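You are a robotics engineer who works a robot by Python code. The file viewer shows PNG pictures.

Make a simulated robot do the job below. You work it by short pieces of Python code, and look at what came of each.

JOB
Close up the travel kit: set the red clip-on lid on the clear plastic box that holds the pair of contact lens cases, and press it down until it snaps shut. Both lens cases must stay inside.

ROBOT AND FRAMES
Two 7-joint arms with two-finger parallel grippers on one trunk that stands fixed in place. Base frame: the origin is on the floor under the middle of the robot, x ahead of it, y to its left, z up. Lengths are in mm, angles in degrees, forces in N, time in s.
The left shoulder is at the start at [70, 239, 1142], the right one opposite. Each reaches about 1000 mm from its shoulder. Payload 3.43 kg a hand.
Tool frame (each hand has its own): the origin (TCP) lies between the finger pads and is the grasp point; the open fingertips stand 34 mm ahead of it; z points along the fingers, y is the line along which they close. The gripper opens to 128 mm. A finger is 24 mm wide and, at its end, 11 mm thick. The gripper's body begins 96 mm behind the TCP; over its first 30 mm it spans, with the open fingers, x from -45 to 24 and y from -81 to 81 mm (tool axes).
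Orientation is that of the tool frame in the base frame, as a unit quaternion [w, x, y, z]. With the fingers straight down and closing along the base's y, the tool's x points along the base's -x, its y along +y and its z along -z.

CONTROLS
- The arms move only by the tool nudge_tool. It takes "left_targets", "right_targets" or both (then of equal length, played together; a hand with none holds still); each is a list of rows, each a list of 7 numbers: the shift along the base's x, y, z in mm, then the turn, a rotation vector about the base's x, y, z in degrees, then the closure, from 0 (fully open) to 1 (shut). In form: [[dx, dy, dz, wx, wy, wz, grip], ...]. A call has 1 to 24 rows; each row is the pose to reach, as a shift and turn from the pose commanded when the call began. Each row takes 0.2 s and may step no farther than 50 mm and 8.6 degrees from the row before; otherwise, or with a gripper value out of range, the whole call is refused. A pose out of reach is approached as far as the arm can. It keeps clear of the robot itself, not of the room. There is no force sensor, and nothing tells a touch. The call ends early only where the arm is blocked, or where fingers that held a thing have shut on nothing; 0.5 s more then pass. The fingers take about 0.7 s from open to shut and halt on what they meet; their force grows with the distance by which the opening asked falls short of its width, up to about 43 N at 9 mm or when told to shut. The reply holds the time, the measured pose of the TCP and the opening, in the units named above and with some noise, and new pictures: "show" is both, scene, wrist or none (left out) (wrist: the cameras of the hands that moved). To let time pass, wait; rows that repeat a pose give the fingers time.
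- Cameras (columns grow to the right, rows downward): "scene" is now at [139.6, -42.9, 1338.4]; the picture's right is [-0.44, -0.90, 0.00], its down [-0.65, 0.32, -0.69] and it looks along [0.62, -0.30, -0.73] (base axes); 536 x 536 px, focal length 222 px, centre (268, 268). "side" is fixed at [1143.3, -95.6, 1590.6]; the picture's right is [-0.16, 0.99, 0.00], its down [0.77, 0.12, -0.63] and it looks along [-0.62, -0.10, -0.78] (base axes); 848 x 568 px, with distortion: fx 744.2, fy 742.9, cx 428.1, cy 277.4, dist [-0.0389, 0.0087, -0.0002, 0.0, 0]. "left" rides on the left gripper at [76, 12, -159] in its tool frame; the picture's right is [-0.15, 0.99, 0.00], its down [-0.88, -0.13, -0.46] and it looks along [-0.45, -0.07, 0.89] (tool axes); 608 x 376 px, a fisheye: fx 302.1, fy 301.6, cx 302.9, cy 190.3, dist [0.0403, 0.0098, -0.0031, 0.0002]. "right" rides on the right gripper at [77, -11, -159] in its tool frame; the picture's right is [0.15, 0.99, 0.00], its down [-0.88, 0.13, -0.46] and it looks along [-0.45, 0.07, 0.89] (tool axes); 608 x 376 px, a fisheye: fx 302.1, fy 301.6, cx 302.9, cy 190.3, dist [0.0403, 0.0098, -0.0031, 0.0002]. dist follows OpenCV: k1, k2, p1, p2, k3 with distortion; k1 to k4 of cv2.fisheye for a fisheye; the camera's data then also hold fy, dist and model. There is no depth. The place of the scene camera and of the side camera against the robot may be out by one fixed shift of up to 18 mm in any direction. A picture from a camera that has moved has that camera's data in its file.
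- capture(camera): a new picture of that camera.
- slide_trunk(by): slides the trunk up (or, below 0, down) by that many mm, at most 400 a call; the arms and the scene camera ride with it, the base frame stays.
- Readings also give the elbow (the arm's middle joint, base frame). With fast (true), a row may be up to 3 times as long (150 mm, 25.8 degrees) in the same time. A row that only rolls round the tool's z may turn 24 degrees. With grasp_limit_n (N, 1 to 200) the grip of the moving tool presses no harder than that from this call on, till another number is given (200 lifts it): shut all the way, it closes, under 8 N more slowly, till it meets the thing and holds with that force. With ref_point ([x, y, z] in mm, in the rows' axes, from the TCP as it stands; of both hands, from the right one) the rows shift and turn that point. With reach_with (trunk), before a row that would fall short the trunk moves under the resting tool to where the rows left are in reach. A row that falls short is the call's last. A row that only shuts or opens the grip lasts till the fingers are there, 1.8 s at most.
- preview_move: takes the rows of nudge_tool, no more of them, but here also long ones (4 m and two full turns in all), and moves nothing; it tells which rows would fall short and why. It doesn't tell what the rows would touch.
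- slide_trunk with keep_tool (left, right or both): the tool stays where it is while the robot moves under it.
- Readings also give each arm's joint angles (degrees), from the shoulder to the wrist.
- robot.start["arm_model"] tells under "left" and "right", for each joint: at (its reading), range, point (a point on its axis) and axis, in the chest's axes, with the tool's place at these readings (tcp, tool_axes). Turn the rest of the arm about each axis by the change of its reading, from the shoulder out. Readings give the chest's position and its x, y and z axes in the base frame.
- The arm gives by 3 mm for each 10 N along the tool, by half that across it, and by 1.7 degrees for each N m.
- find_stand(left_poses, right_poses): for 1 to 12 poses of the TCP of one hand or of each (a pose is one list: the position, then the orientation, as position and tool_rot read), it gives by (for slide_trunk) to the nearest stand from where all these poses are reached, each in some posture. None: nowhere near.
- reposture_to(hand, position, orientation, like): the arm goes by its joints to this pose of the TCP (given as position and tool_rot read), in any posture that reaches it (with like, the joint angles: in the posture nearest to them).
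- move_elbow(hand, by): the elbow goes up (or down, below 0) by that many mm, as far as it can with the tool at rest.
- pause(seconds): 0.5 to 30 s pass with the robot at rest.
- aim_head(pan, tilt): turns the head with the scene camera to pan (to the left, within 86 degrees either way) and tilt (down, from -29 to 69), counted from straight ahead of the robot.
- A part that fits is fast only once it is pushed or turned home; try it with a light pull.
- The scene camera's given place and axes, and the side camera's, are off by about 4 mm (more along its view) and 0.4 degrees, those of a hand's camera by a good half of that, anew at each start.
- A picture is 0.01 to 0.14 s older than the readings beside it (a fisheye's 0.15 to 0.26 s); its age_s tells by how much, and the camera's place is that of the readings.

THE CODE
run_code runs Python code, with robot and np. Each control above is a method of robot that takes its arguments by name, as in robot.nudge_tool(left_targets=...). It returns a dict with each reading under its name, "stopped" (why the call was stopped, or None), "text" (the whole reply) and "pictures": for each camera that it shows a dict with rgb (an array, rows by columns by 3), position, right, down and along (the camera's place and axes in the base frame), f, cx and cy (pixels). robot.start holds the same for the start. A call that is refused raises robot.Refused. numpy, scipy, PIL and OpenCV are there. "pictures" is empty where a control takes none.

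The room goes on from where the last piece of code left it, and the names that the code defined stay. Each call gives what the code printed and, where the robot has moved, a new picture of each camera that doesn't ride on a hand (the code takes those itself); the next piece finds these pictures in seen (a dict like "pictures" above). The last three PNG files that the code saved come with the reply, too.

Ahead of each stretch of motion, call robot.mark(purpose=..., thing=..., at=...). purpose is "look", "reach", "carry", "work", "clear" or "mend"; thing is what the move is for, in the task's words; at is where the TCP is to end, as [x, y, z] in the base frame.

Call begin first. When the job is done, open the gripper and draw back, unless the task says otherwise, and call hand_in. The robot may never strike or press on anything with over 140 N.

Request:
begin()

```text
The code runs in /workdir/runs/start0.
time_s: 0.0
left_position: [520.5, 39.1, 1105.4]
left_tool_rot: [0.0, -0.001, 1.0, 0.001]
left_finger_gap: 128.0
left_joint angles: [104.7, 21.0, -77.0, 103.8, -72.0, 103.8, -93.3]
left_elbow: [466.0, 362.3, 1253.9]
right_position: [556.2, -461.8, 1048.2]
right_tool_rot: [-0.001, 0.0, 1.0, 0.0]
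right_finger_gap: 128.2
right_joint angles: [85.8, 63.6, -60.8, 99.4, -87.7, 115.2, -144.2]
right_elbow: [286.4, -608.8, 1142.0]
trunk travel left (down, up): [-622.0, 318.0]
chest position: [5.3, -2.1, 1141.1]
chest axes: [[1.0, -0.0002, -0.004], [0.0002, 1.0, 0.0015], [0.004, -0.0015, 1.0]]
head pan, tilt: [-25.9, 46.3]
at 0 s; pictures: scene, side
```

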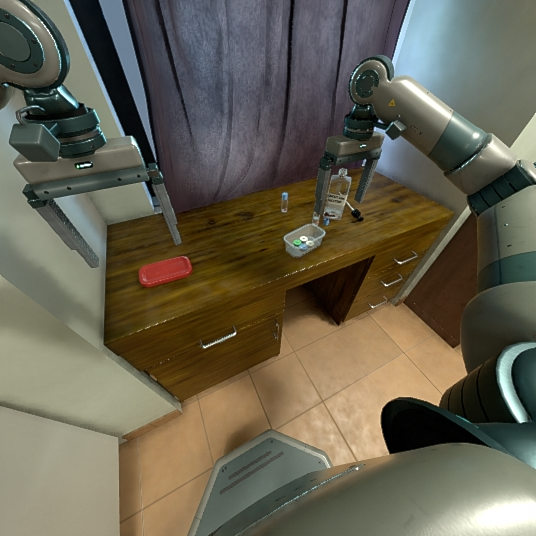

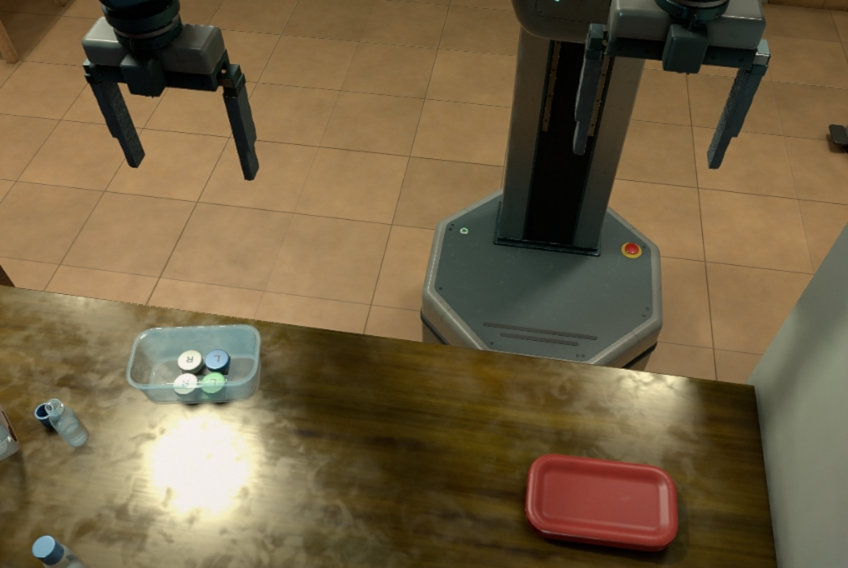

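```python
import numpy as np, cv2
from PIL import Image
print(robot.start.keys())
for k,v in robot.start.items():
    if k not in('pictures',): print(k, v)
P={}
for c in ['scene','side','left','right']:
    r=robot.capture(camera=c)
    p=r['pictures'][c]; P[c]=p
    print(c,{k:v for k,v in p.items() if k!='rgb'})
Image.fromarray(P['left']['rgb']).resize((1216,752),Image.LANCZOS).save('l.png')
Image.fromarray(P['right']['rgb']).resize((1216,752),Image.LANCZOS).save('r.png')
Image.fromarray(P['scene']['rgb']).crop((100,140,400,340)).resize((1500,1000),Image.LANCZOS).save('s.png')
```

```text
dict_keys(['stopped', 'text', 'time_s', 'left_position', 'left_tool_rot', 'left_finger_gap', 'left_joint angles', 'left_elbow', 'right_position', 'right_tool_rot', 'right_finger_gap', 'right_joint angles', 'right_elbow', 'trunk travel left (down, up)', 'chest position', 'chest axes', 'head pan, tilt', 'pictures', 'arm_model'])
stopped None
text time_s: 0.0
left_position: [520.5, 39.1, 1105.4]
left_tool_rot: [0.0, -0.001, 1.0, 0.001]
left_finger_gap: 128.0
left_joint angles: [104.7, 21.0, -77.0, 103.8, -72.0, 103.8, -93.3]
left_elbow: [466.0, 362.3, 1253.9]
right_position: [556.2, -461.8, 1048.2]
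right_tool_rot: [-0.001, 0.0, 1.0, 0.0]
right_finger_gap: 128.2
right_joint angles: [85.8, 63.6, -60.8, 99.4, -87.7, 115.2, -144.2]
right_elbow: [286.4, -608.8, 1142.0]
trunk travel left (down, up): [-622.0, 318.0]
chest position: [5.3, -2.1, 1141.1]
chest axes: [[1.0, -0.0002, -0.004], [0.0002, 1.0, 0.0015], [0.004, -0.0015, 1.0]]
head pan, tilt: [-25.9, 46.3]
time_s 0.0
left_position [520.5, 39.1, 1105.4]
left_tool_rot [0.0, -0.001, 1.0, 0.001]
left_finger_gap 128.0
left_joint angles [104.7, 21.0, -77.0, 103.8, -72.0, 103.8, -93.3]
left_elbow [466.0, 362.3, 1253.9]
right_position [556.2, -461.8, 1048.2]
right_tool_rot [-0.001, 0.0, 1.0, 0.0]
right_finger_gap 128.2
right_joint angles [85.8, 63.6, -60.8, 99.4, -87.7, 115.2, -144.2]
right_elbow [286.4, -608.8, 1142.0]
trunk travel left (down, up) [-622.0, 318.0]
chest position [5.3, -2.1, 1141.1]
chest axes [[1.0, -0.0002, -0.004], [0.0002, 1.0, 0.0015], [0.004, -0.0015, 1.0]]
head pan, tilt [-25.9, 46.3]
arm_model {'left': {'at': [104.75, 20.96, -77.04, 103.82, -71.96, 103.85, -93.3], 'range': [[-66.0, 170.0], [-23.0, 147.0], [-147.0, 147.0], [2.0, 144.0], [-164.0, 164.0], [-115.0, 115.0], [-172.0, 172.0]], 'point': [[65.4, 165.0, 0.4], [65.4, 241.1, 0.3], [181.3, 287.1, 31.2], [461.0, 364.8, 113.5], [497.7, 264.7, 149.6], [510.3, 43.0, 204.9], [510.7, 42.9, 149.9]], 'axis': [[0.0, -1.0, 0.0015], [-0.2585, 0.0014, 0.966], [-0.9021, -0.358, -0.2409], [0.3294, -0.2109, -0.9203], [-0.0551, 0.9688, -0.2417], [0.9983, 0.0586, 0.0073], [-0.0075, 0.002, 1.0]], 'slides': [False, False, False, False, False, False, False], 'tcp': [512.0, 42.5, -31.1], 'tool_axes': [[-1.0, -0.0011, -0.0075], [-0.0011, 1.0, -0.002], [0.0075, -0.002, -1.0]]}, 'right': {'at': [85.81, 63.62, -60.84, 99.36, -87.75, 115.24, -144.24], 'range': [[-66.0, 170.0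], [-23.0, 147.0], [-147.0, 147.0], [2.0, 144.0], [-164.0, 164.0], [-115.0, 115.0], [-172.0, 172.0]], 'point': [[65.4, -161.6, 0.9], [65.4, -237.8, 1.0], [122.4, -352.9, -2.8], [281.9, -608.9, 2.5], [379.2, -578.7, 50.2], [546.6, -457.5, 148.7], [547.0, -457.7, 93.7]], 'axis': [[0.0, -1.0, 0.0015], [-0.0691, -0.0015, -0.9976], [0.4433, -0.8959, -0.0294], [-0.3751, -0.2152, 0.9017], [0.7312, 0.5292, 0.4305], [-0.5841, 0.8117, -0.0057], [0.0069, -0.002, -1.0]], 'slides': [False, False, False, False, False, False, False], 'tcp': [548.2, -458.0, -87.3], 'tool_axes': [[-1.0, 0.0004, -0.0069], [0.0004, 1.0, -0.002], [0.0069, -0.002, -1.0]]}}
scene {'position': array([ 139.6,  -42.9, 1338.4]), 'right': array([-4.375e-01, -8.992e-01,  4.000e-04]), 'down': array([-0.6524,  0.3171, -0.6883]), 'along': array([ 0.6188, -0.3014, -0.7254]), 'f': 221.5, 'cx': 268.0, 'cy': 268.0, 'age_s': 0.048}
side {'position': array([1143.3,  -95.6, 1590.6]), 'right': array([-0.1563,  0.9877,  0.    ]), 'down': array([ 0.7686,  0.1216, -0.628 ]), 'along': array([-0.6203, -0.0982, -0.7782]), 'f': 744.2, 'cx': 428.1, 'cy': 277.4, 'fy': 742.9, 'dist': array([-0.0389,  0.0087, -0.0002,  0.    ,  0.    ]), 'model': 'radial', 'age_s': 0.027}
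left {'position': array([ 444.6,   49.7, 1265.1]), 'right': array([0.1458, 0.9894, 0.0012]), 'down': array([ 0.8807, -0.1304,  0.4554]), 'along': array([ 0.4507, -0.0653, -0.8902]), 'f': 302.1, 'cx': 302.9, 'cy': 190.3, 'fy': 301.6, 'dist': array([ 0.0403,  0.0098, -0.0031,  0.0002]), 'model': 'fisheye', 'age_s': 0.211}
right {'position': array([ 480.8, -473.1, 1206.8]), 'right': array([-0.1472,  0.9891,  0.0012]), 'down': array([0.8809, 0.1306, 0.4549]), 'along': array([ 0.4497,  0.068 , -0.8906]), 'f': 302.1, 'cx': 302.9, 'cy': 190.3, 'fy': 301.6, 'dist': array([ 0.0403,  0.0098, -0.0031,  0.0002]), 'model': 'fisheye', 'age_s': 0.168}
at 0 s; pictures: l.png, r.png, s.png
```

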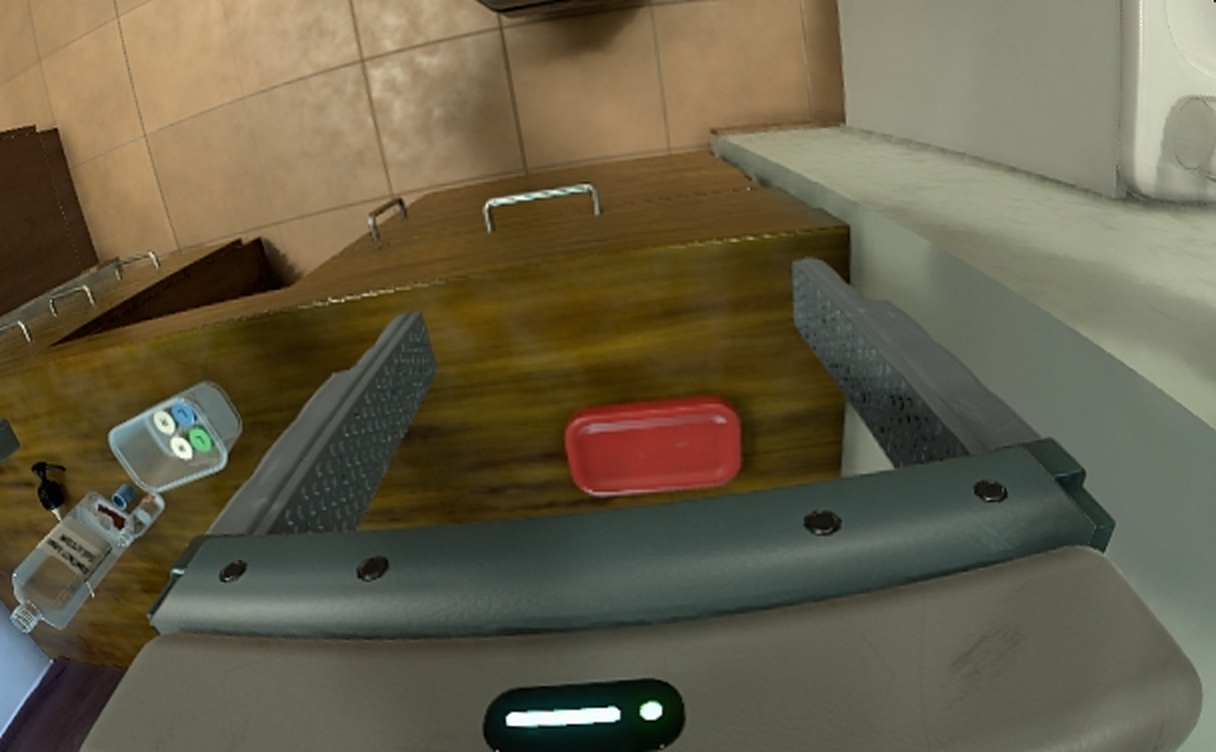

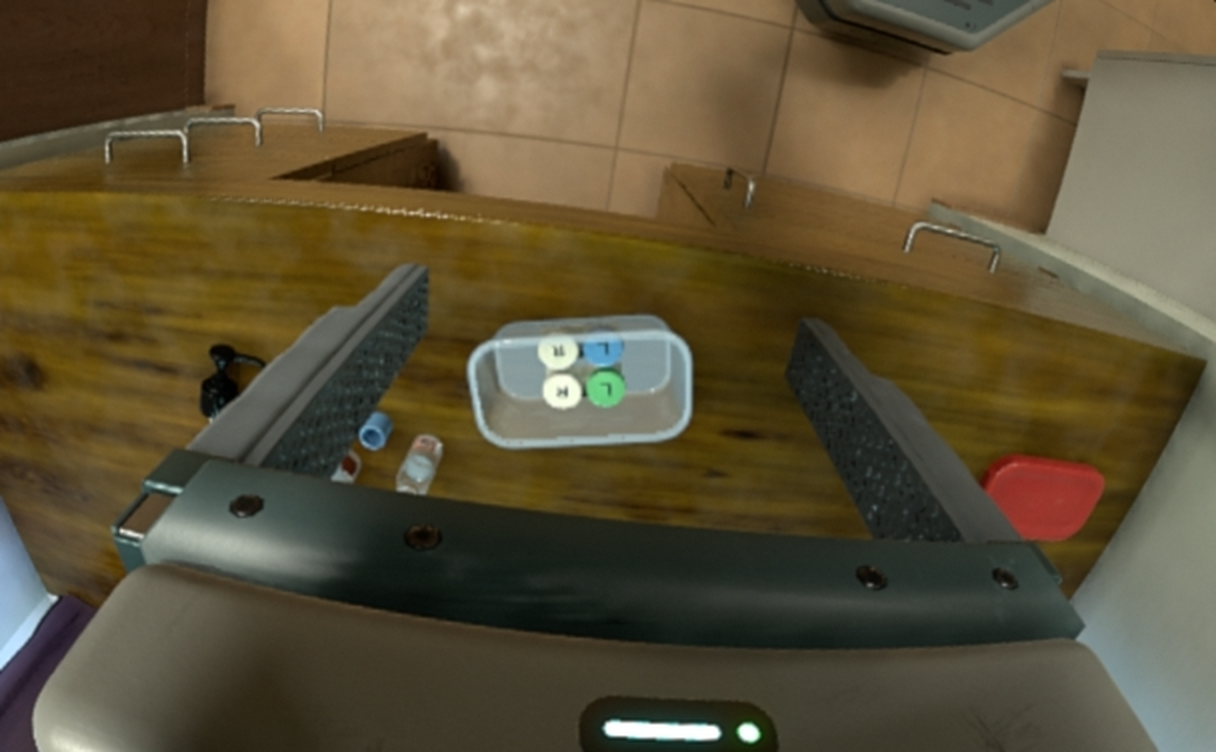

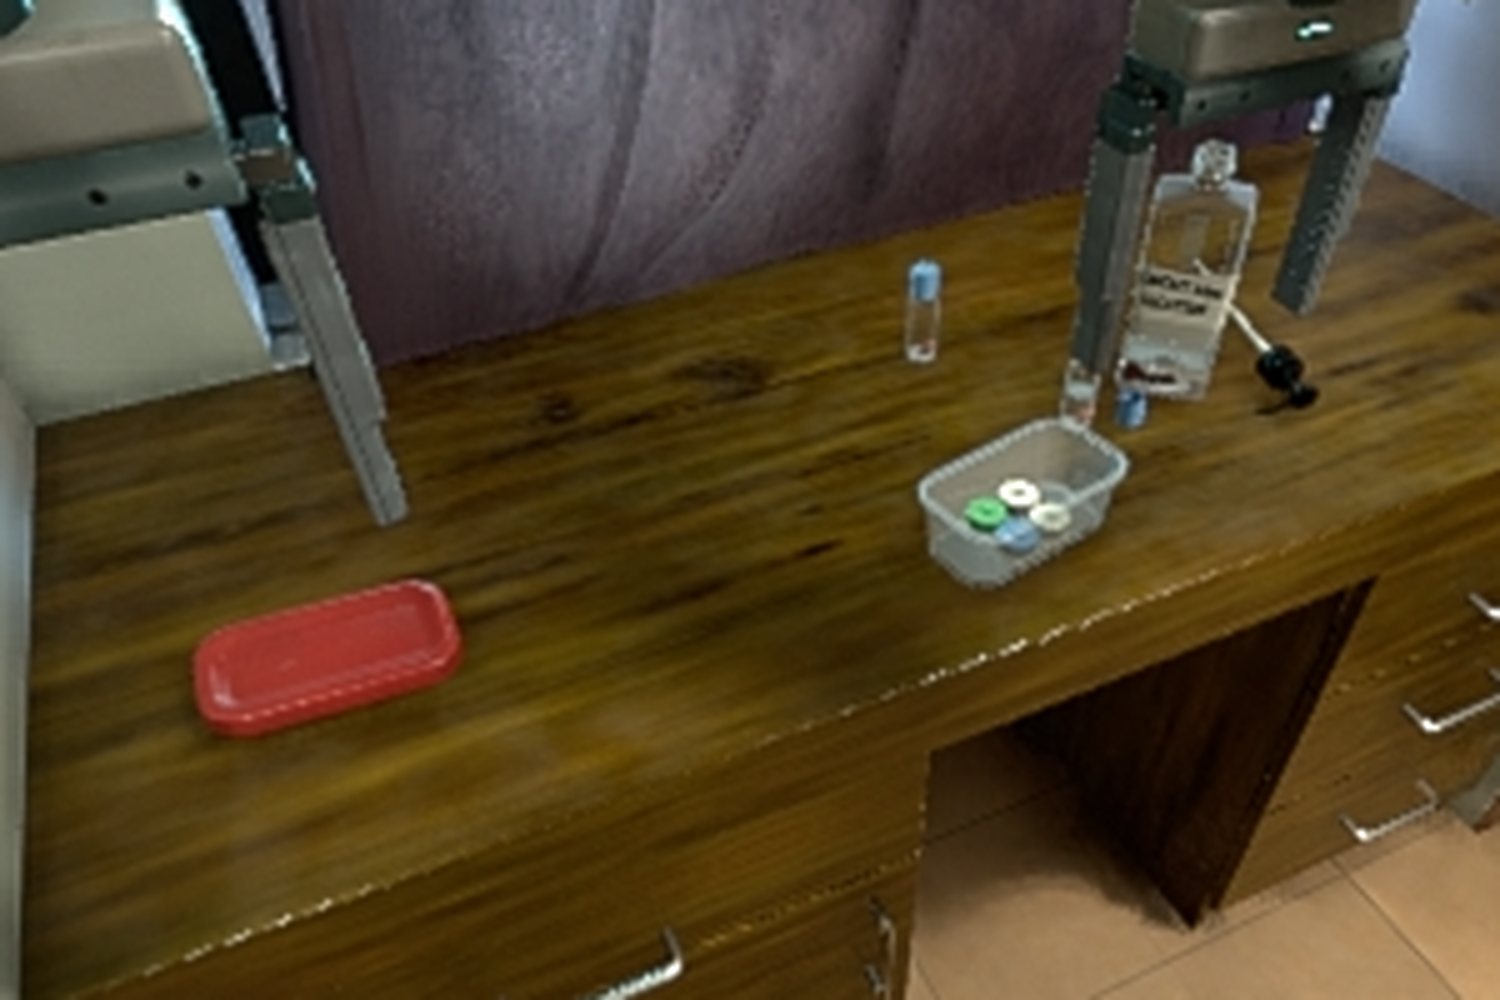

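```python
def cap(c,n=6):
    acc=None
    for i in range(n):
        p=robot.capture(camera=c)['pictures'][c]
        a=p['rgb'].astype(float)
        acc=a if acc is None else acc+a
    p=dict(p); p['rgb']=(acc/n).round().astype(np.uint8); return p
def proj(p,X):
    X=np.atleast_2d(np.array(X,float))-p['position']
    R=np.array([p['right'],p['down'],p['along']]); 
    U,_,Vt=np.linalg.svd(R); R=U@Vt
    c=X@R.T
    x=c[:,0]/c[:,2]; y=c[:,1]/c[:,2]
    m=p.get('model'); d=p.get('dist')
    if m=='fisheye':
        r=np.hypot(c[:,0],c[:,1]); th=np.arctan2(r,c[:,2])
        td=th*(1+d[0]*th**2+d[1]*th**4+d[2]*th**6+d[3]*th**8)
        x=c[:,0]/np.maximum(r,1e-9)*td; y=c[:,1]/np.maximum(r,1e-9)*td
    elif m=='radial':
        r2=x*x+y*y; k=1+d[0]*r2+d[1]*r2**2+d[4]*r2**3
        x,y=x*k+2*d[2]*x*y+d[3]*(r2+2*x*x), y*k+d[2]*(r2+2*y*y)+2*d[3]*x*y
    return np.c_[p['f']*x+p['cx'],p.get('fy',p['f'])*y+p['cy']]
def ray(p,uv):
    uv=np.atleast_2d(np.array(uv,float))
    K=np.array([[p['f'],0,p['cx']],[0,p.get('fy',p['f']),p['cy']],[0,0,1]])
    m=p.get('model')
    if m=='fisheye': xy=cv2.fisheye.undistortPoints(uv[:,None,:],K,np.array(p['dist'],float))[:,0]
    elif m=='radial': xy=cv2.undistortPoints(uv[:,None,:],K,np.array(p['dist'],float))[:,0]
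    else: xy=(uv-[p['cx'],p['cy']])/p['f']
    R=np.array([p['right'],p['down'],p['along']]); U,_,Vt=np.linalg.svd(R); R=U@Vt
    d=np.c_[xy,np.ones(len(xy))]@R
    return d/np.linalg.norm(d,axis=1,keepdims=True)
def onz(p,uv,z):
    d=ray(p,uv); t=(z-p['position'][2])/d[:,2]; return p['position']+d*t[:,None]
def tri(obs):
    A=np.zeros((3,3));b=np.zeros(3)
    for p,uv in obs:
        d=ray(p,uv)[0]; M=np.eye(3)-np.outer(d,d); A+=M;b+=M@p['position']
    X=np.linalg.solve(A,b)
    return X,[ (proj(p,X)[0]-uv).round(1) for p,uv in obs]
def zoom(p,box,s,curves=(),grid=True):
    x0,y0,x1,y1=box
    im=np.array(Image.fromarray(p['rgb']).crop(box).resize(((x1-x0)*s,(y1-y0)*s),Image.BICUBIC)).copy()
    if grid:
        for x in range((x0//10+1)*10,x1,10):
            X=int((x-x0+.5)*s); cv2.line(im,(X,0),(X,8),(255,255,0),1)
            if x%20==0: cv2.putText(im,str(x),(X-12,20),0,0.4,(255,255,0),1)
        for y in range((y0//10+1)*10,y1,10):
            Y=int((y-y0+.5)*s); cv2.line(im,(0,Y),(8,Y),(255,255,0),1)
            cv2.putText(im,str(y),(10,Y+4),0,0.4,(255,255,0),1)
    for X,col in curves:
        uv=proj(p,X); q=((uv-[x0,y0]+.5)*s)
        for a in q: cv2.circle(im,(int(round(a[0])),int(round(a[1]))),1,col,-1)
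    return im
def save(n,*ims):
    h=max(i.shape[0] for i in ims)
    Image.fromarray(np.hstack([np.pad(i,((0,h-i.shape[0]),(0,4),(0,0))) for i in ims])).save(n)
for c in ['scene','side','left','right']: P[c]=cap(c)
P0=dict(P)
save('a.png',zoom(P['side'],(510,440,700,568),5),zoom(P['left'],(270,185,385,260),7))
save('b.png',zoom(P['side'],(115,310,275,415),6),zoom(P['right'],(225,145,355,235),7))
save('c.png',zoom(P['scene'],(130,248,200,296),9),zoom(P['scene'],(275,215,335,265),9),zoom(P['left'],(45,180,130,255),7))
```

```text
at 0 s; pictures: a.png, b.png, c.png
```

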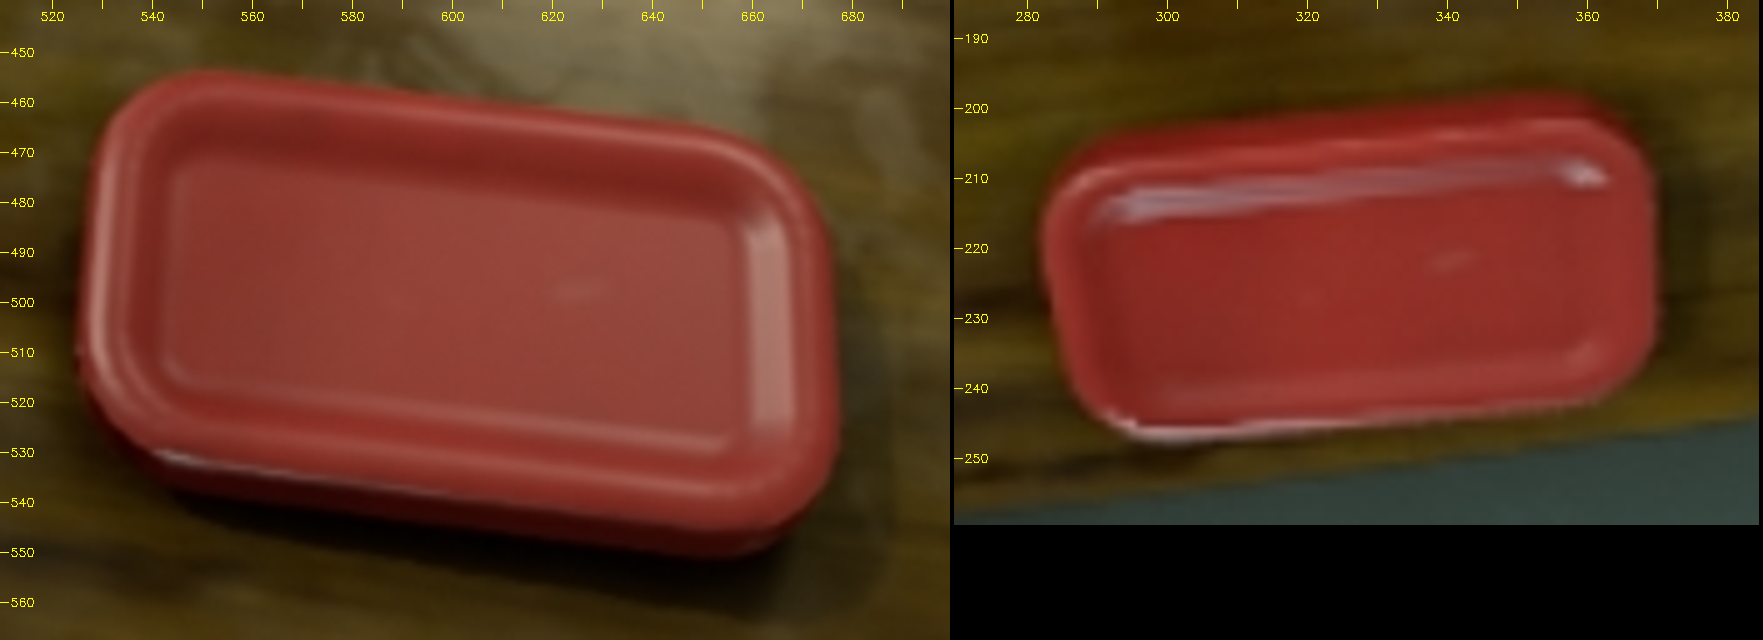

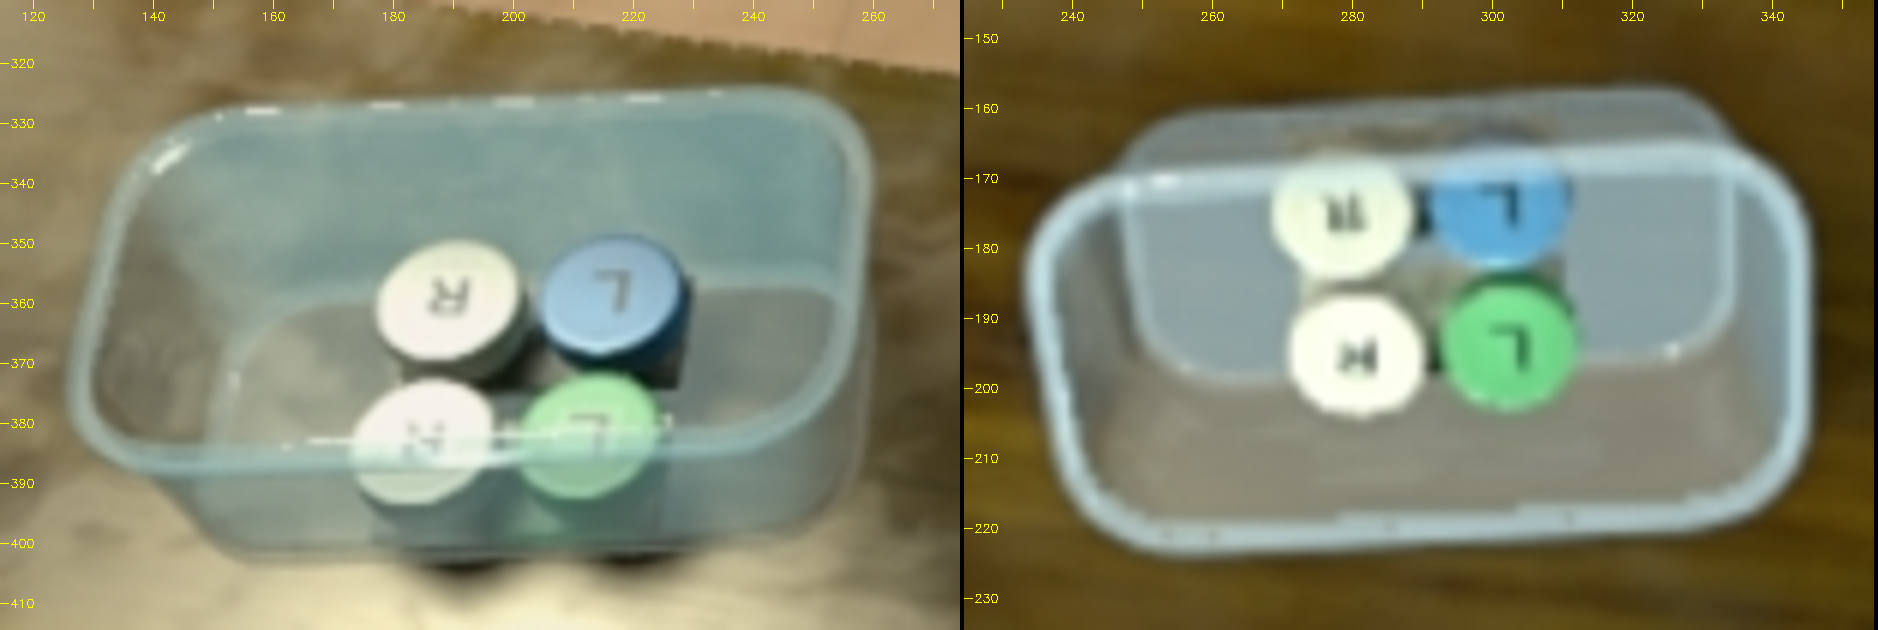

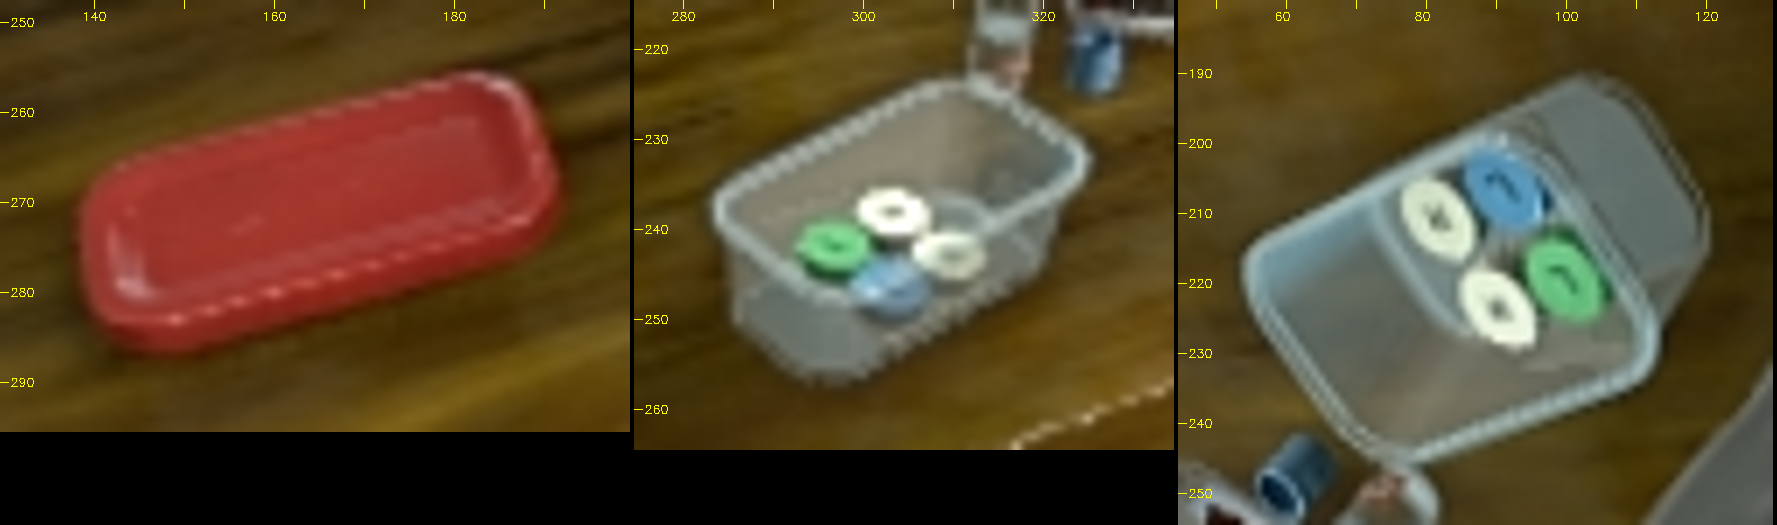

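```python
F={'R1':dict(side=(189.3,359.5),right=(278.5,175.2),scene=(309.6,242.8),left=(81.6,210.5)),
'B':dict(side=(216.2,358.5),right=(300.8,174.1),scene=(302.9,246.5),left=(90.8,206.2)),
'R2':dict(side=(185,383),right=(280.5,195.2),scene=(303.3,237.9),left=(90.2,223.4)),
'G':dict(side=(212.7,382.2),right=(302.4,194.1),scene=(296.6,241.7),left=(99.5,219.2)),
'mark':dict(side=(625.5,497.7),left=(340.6,221.7),scene=(156.8,272.3))}
for k,f in F.items():
    for cs in [list(f),['left','right'],['side','right'],['side','left'],['side','scene']]:
        if all(c in f for c in cs):
            X,e=tri([(P[c],np.array(f[c])) for c in cs]); print(k,cs,X.round(1),e)
save('a.png',zoom(P['side'],(70,40,290,200),4),zoom(P['side'],(560,10,790,190),4))
save('b.png',zoom(P['scene'],(10,150,200,280),5),zoom(P['scene'],(300,130,400,240),7))
save('c.png',zoom(P['side'],(0,260,848,568),2))
```

```text
R1 ['side', 'right', 'scene', 'left'] [ 674.1 -484.5  774.8] [array([ 0., -2.]), array([-1.3, -2.6]), array([-0.2, -0.4]), array([1.8, 1.2])]
R1 ['left', 'right'] [ 670.9 -481.7  782.2] [array([0.2, 1.6]), array([ 0.3, -2.3])]
R1 ['side', 'right'] [ 677.8 -482.3  776.2] [array([ 0.3, -0. ]), array([-0.3,  0.1])]
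R1 ['side', 'left'] [ 672.6 -488.2  771.1] [array([-1.6, -1.8]), array([ 1.3, -0. ])]
R1 ['side', 'scene'] [ 674.8 -485.8  771.3] [array([-0.5, -0.3]), array([-0.2,  0.1])]
B ['side', 'right', 'scene', 'left'] [ 667.1 -450.   774.7] [array([ 0.2, -1.9]), array([-1.2, -2.6]), array([-0. , -0.5]), array([2. , 1.2])]
B ['left', 'right'] [ 664.1 -448.1  782. ] [array([0.3, 1.6]), array([ 0.3, -2.3])]
B ['side', 'right'] [ 670.8 -448.1  776.4] [array([ 0.4, -0.1]), array([-0.3,  0.1])]
B ['side', 'left'] [ 665.6 -453.8  771.1] [array([-1.6, -1.8]), array([1.4, 0. ])]
B ['side', 'scene'] [ 667.8 -450.9  771.1] [array([-0.1, -0.1]), array([-0.,  0.])]
R2 ['side', 'right', 'scene', 'left'] [ 709.1 -477.2  775.7] [array([-0.1, -2.2]), array([-1.3, -2.1]), array([-0.2, -0.2]), array([1.6, 1.2])]
R2 ['left', 'right'] [ 705.5 -474.7  782.3] [array([0.2, 1.4]), array([ 0.3, -2. ])]
R2 ['side', 'right'] [ 712.5 -475.1  776.5] [array([ 0.4, -0. ]), array([-0.3,  0.1])]
R2 ['side', 'left'] [ 707.9 -480.7  771.6] [array([-1.6, -1.7]), array([ 1.2, -0. ])]
R2 ['side', 'scene'] [ 710.2 -478.3  772.8] [array([-0.7, -0.4]), array([-0.2,  0.1])]
G ['side', 'right', 'scene', 'left'] [ 701.9 -442.5  775. ] [array([ 0.2, -2.1]), array([-1.3, -2.3]), array([-0. , -0.4]), array([1.9, 1.3])]
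G ['left', 'right'] [ 698.1 -440.6  782.3] [array([0.2, 1.5]), array([ 0.3, -2.1])]
G ['side', 'right'] [ 705.5 -440.6  776.3] [array([ 0.5, -0.1]), array([-0.4,  0.1])]
G ['side', 'left'] [ 700.6 -446.5  770.9] [array([-1.7, -1.8]), array([ 1.4, -0. ])]
G ['side', 'scene'] [ 703.  -443.5  771.5] [array([-0.2, -0.1]), array([-0.1,  0. ])]
mark ['side', 'left', 'scene'] [775.2  76.6 769.3] [array([ 0.5, -0. ]), array([0.1, 0.1]), array([ 0.2, -0. ])]
mark ['side', 'left'] [775.2  76.2 769. ] [array([0.2, 0. ]), array([-0.1, -0. ])]
mark ['side', 'scene'] [775.3  76.7 769.4] [array([0.6, 0. ]), array([ 0.2, -0. ])]
at 0 s; pictures: a.png, b.png, c.png
```

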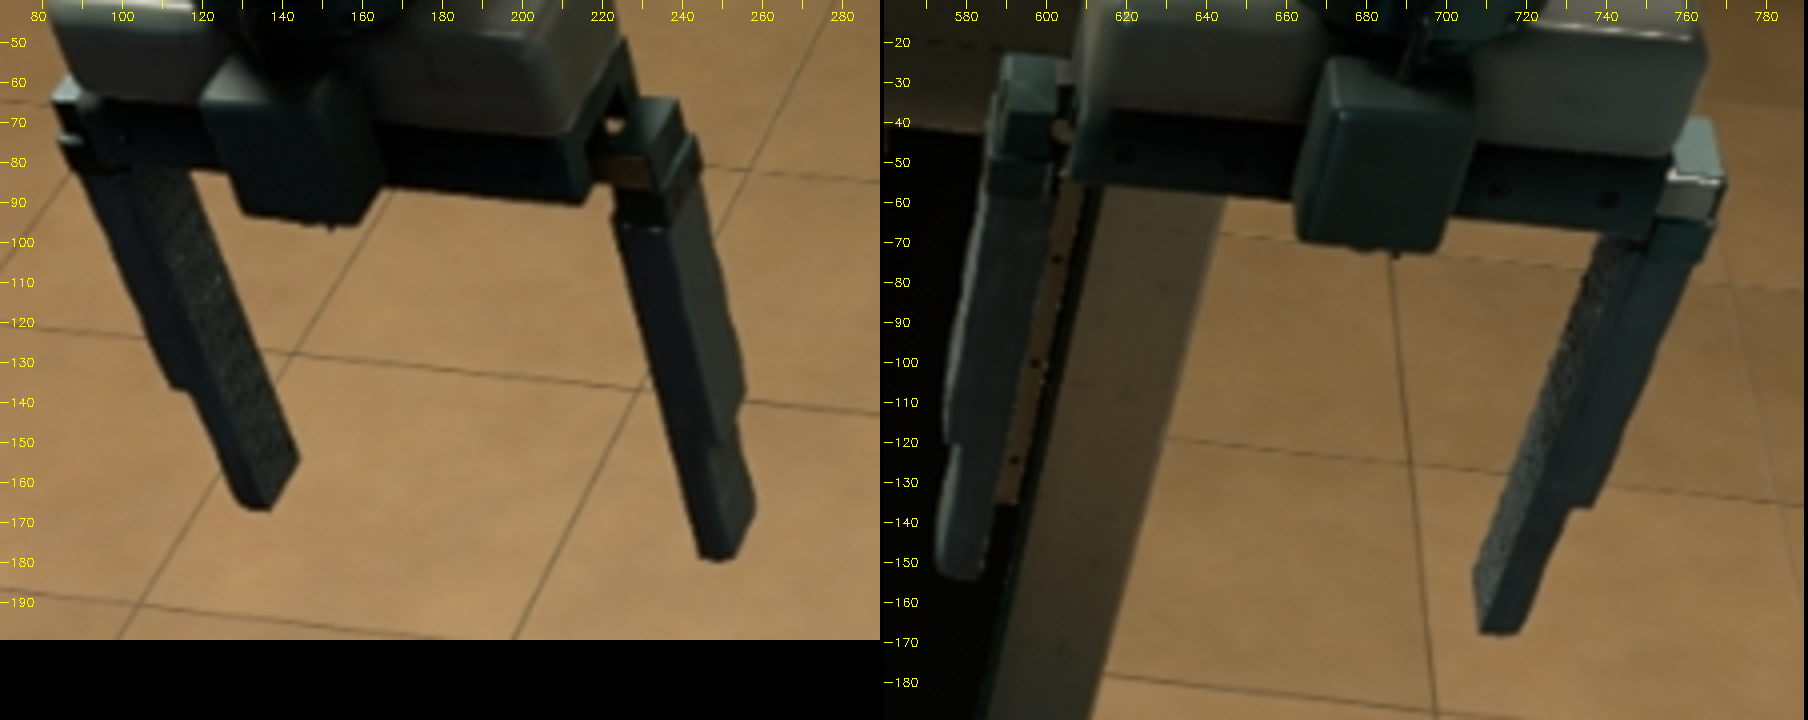

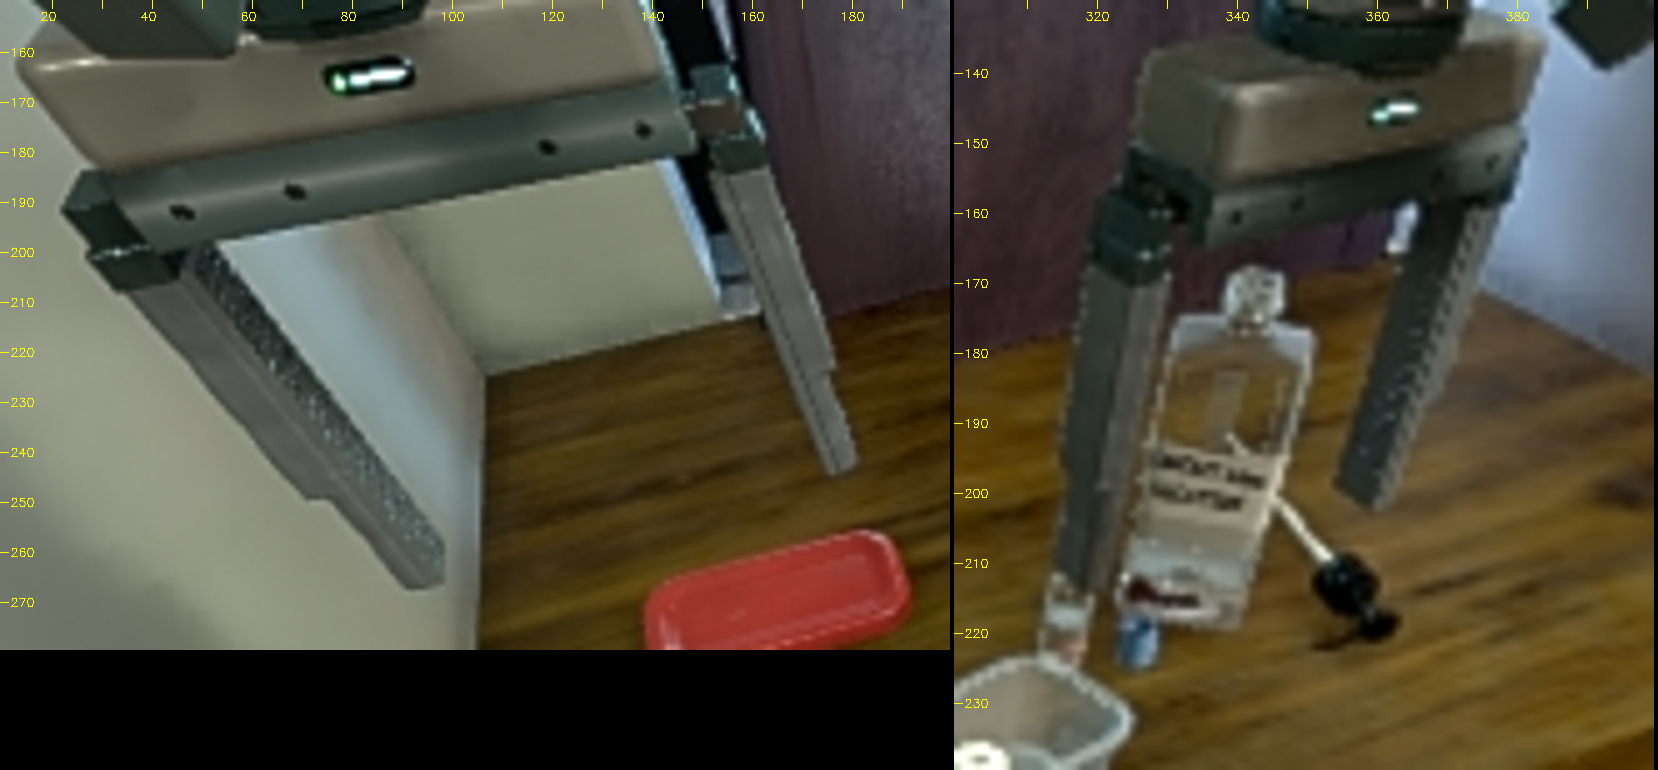

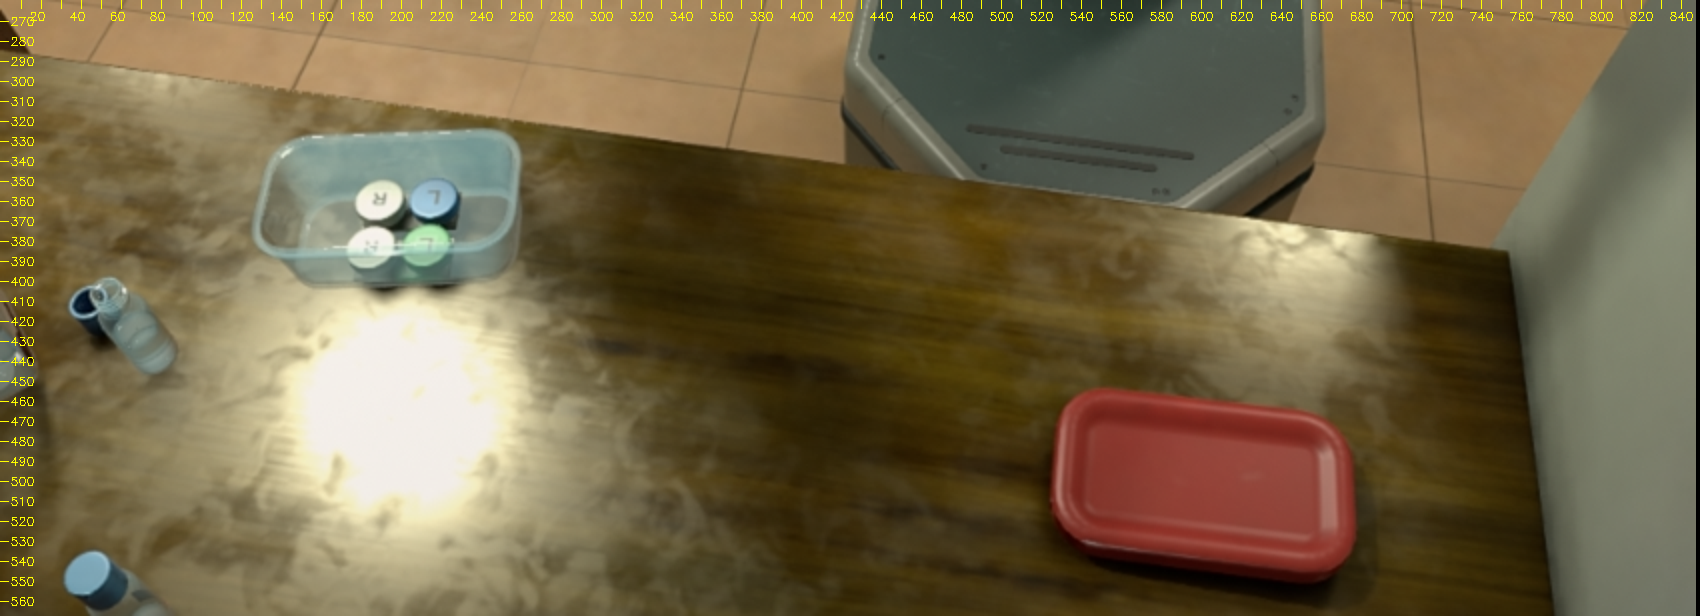

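```python
from scipy.spatial.transform import Rotation as Ro
from scipy.optimize import least_squares
def Rq(q): return Ro.from_quat([q[1],q[2],q[3],q[0]]).as_matrix()
def qR(R):
    q=Ro.from_matrix(R).as_quat(); return [q[3],q[0],q[1],q[2]]
S=robot.start
def fing(pos,q,gap,n=12):
    R=Rq(q); pts=[]
    for s in(-1,1):
        c=[[-12,s*gap/2,34],[12,s*gap/2,34],[12,s*(gap/2+11),34],[-12,s*(gap/2+11),34]]
        for i in range(4):
            pts+=list(np.linspace(c[i],c[(i+1)%4],n))
        for i in range(2):
            pts+=list(np.linspace(c[i],np.array(c[i])-[0,0,100],30))
    return np.array(pts)@R.T+pos
fl=fing(S['left_position'],S['left_tool_rot'],128); fr=fing(S['right_position'],S['right_tool_rot'],128)
cv=[(fl,(255,0,0)),(fr,(255,0,0))]
save('a.png',zoom(P['side'],(105,125,155,180),9,cv),zoom(P['side'],(225,135,275,190),9,cv),zoom(P['side'],(560,110,610,165),9,cv),zoom(P['side'],(695,125,745,180),9,cv))
save('b.png',zoom(P['scene'],(60,225,110,280),9,cv),zoom(P['scene'],(150,200,200,255),9,cv),zoom(P['scene'],(295,175,345,230),9,cv),zoom(P['scene'],(335,160,385,215),9,cv))
save('c.png',zoom(P['left'],(175,145,225,210),9,cv),zoom(P['left'],(385,120,435,185),9,cv),zoom(P['right'],(175,120,225,185),9,cv),zoom(P['right'],(385,150,435,215),9,cv))
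```

```text
at 0 s; pictures: a.png, b.png, c.png
```

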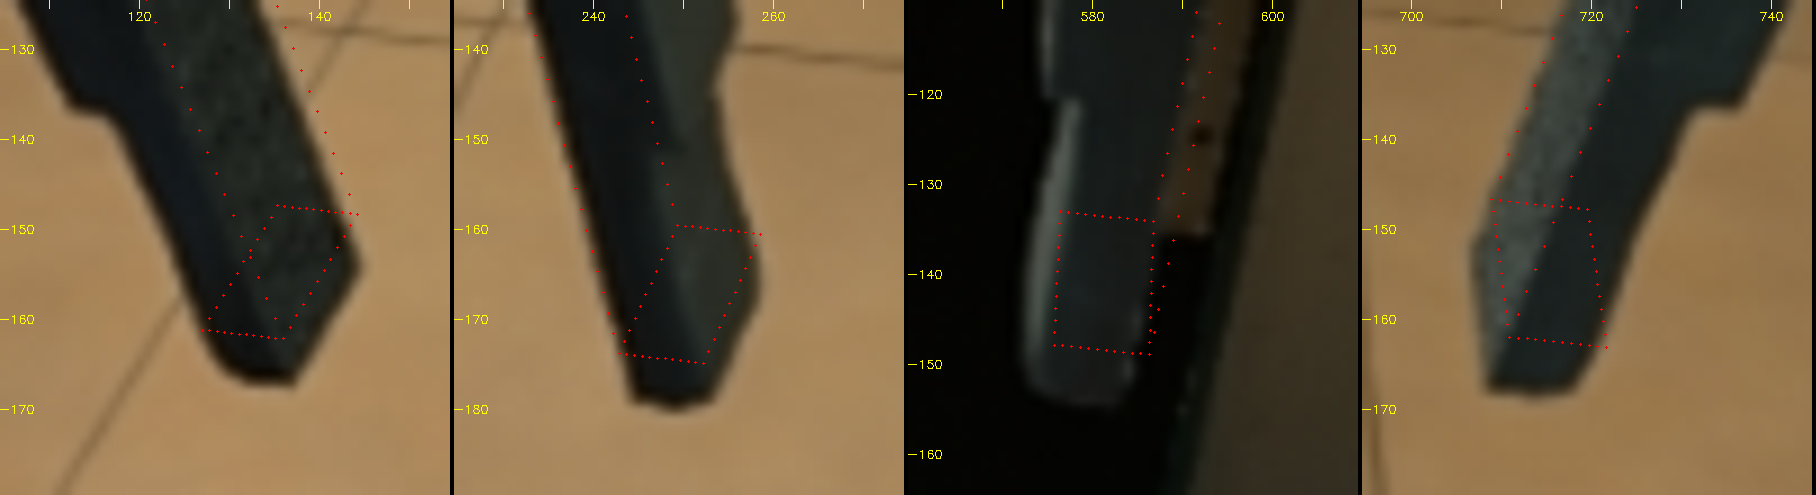

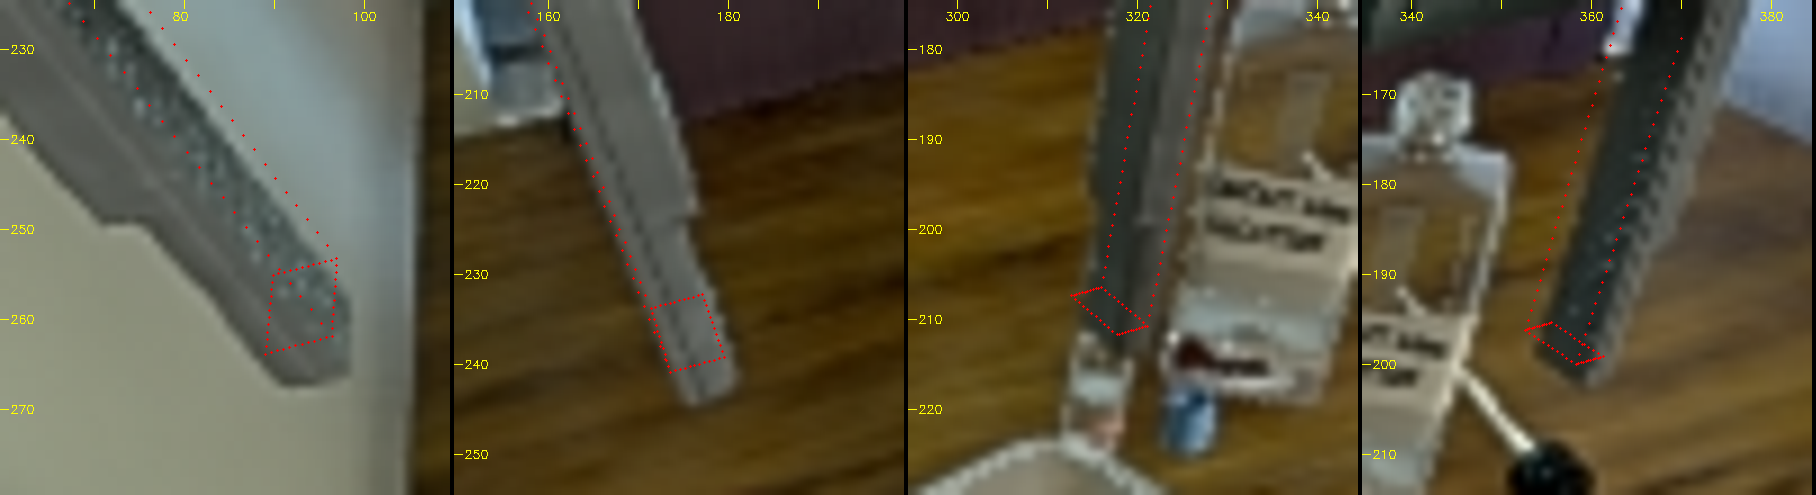

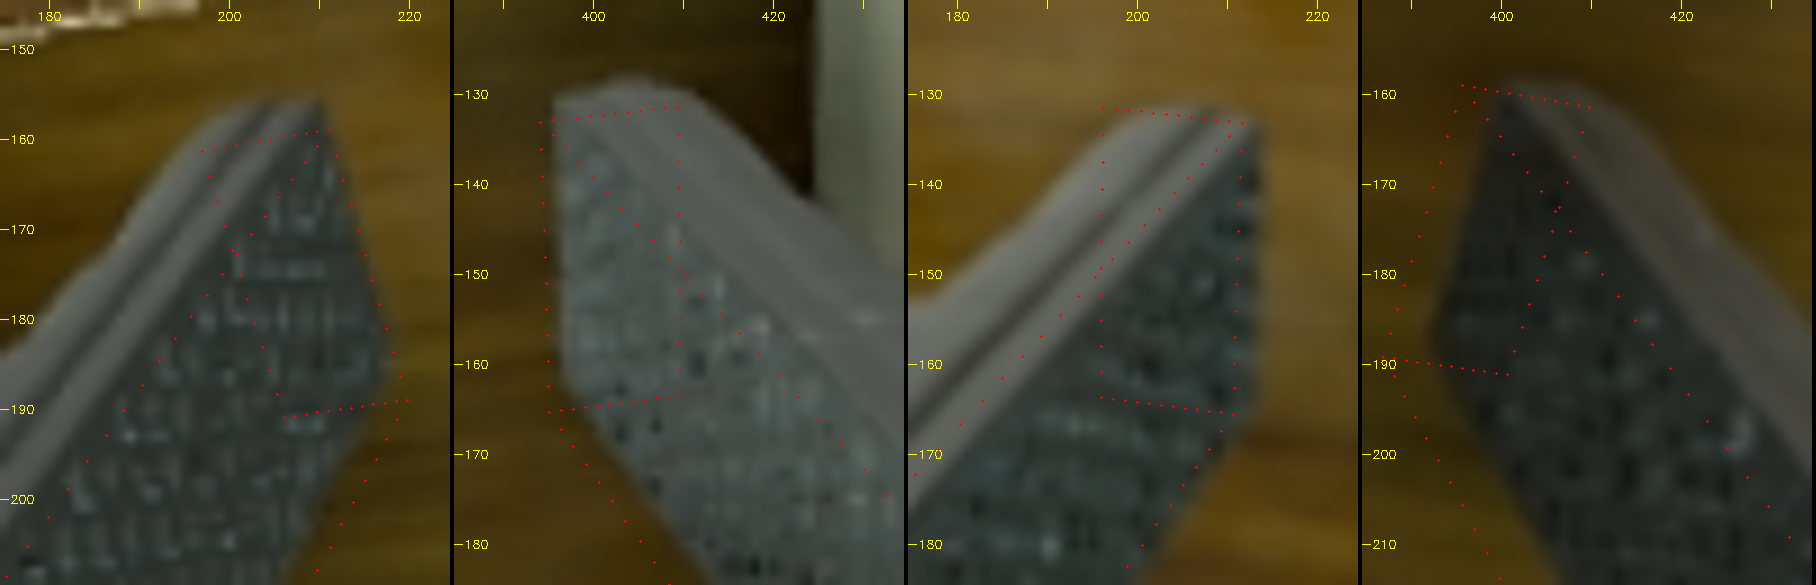

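```python
save('a.png',zoom(P['left'],(160,0,440,160),6))
save('b.png',zoom(P['right'],(300,0,608,290),5))
save('c.png',zoom(P['scene'],(90,270,400,520),5))
```

```text
at 0 s; pictures: a.png, b.png, c.png
```

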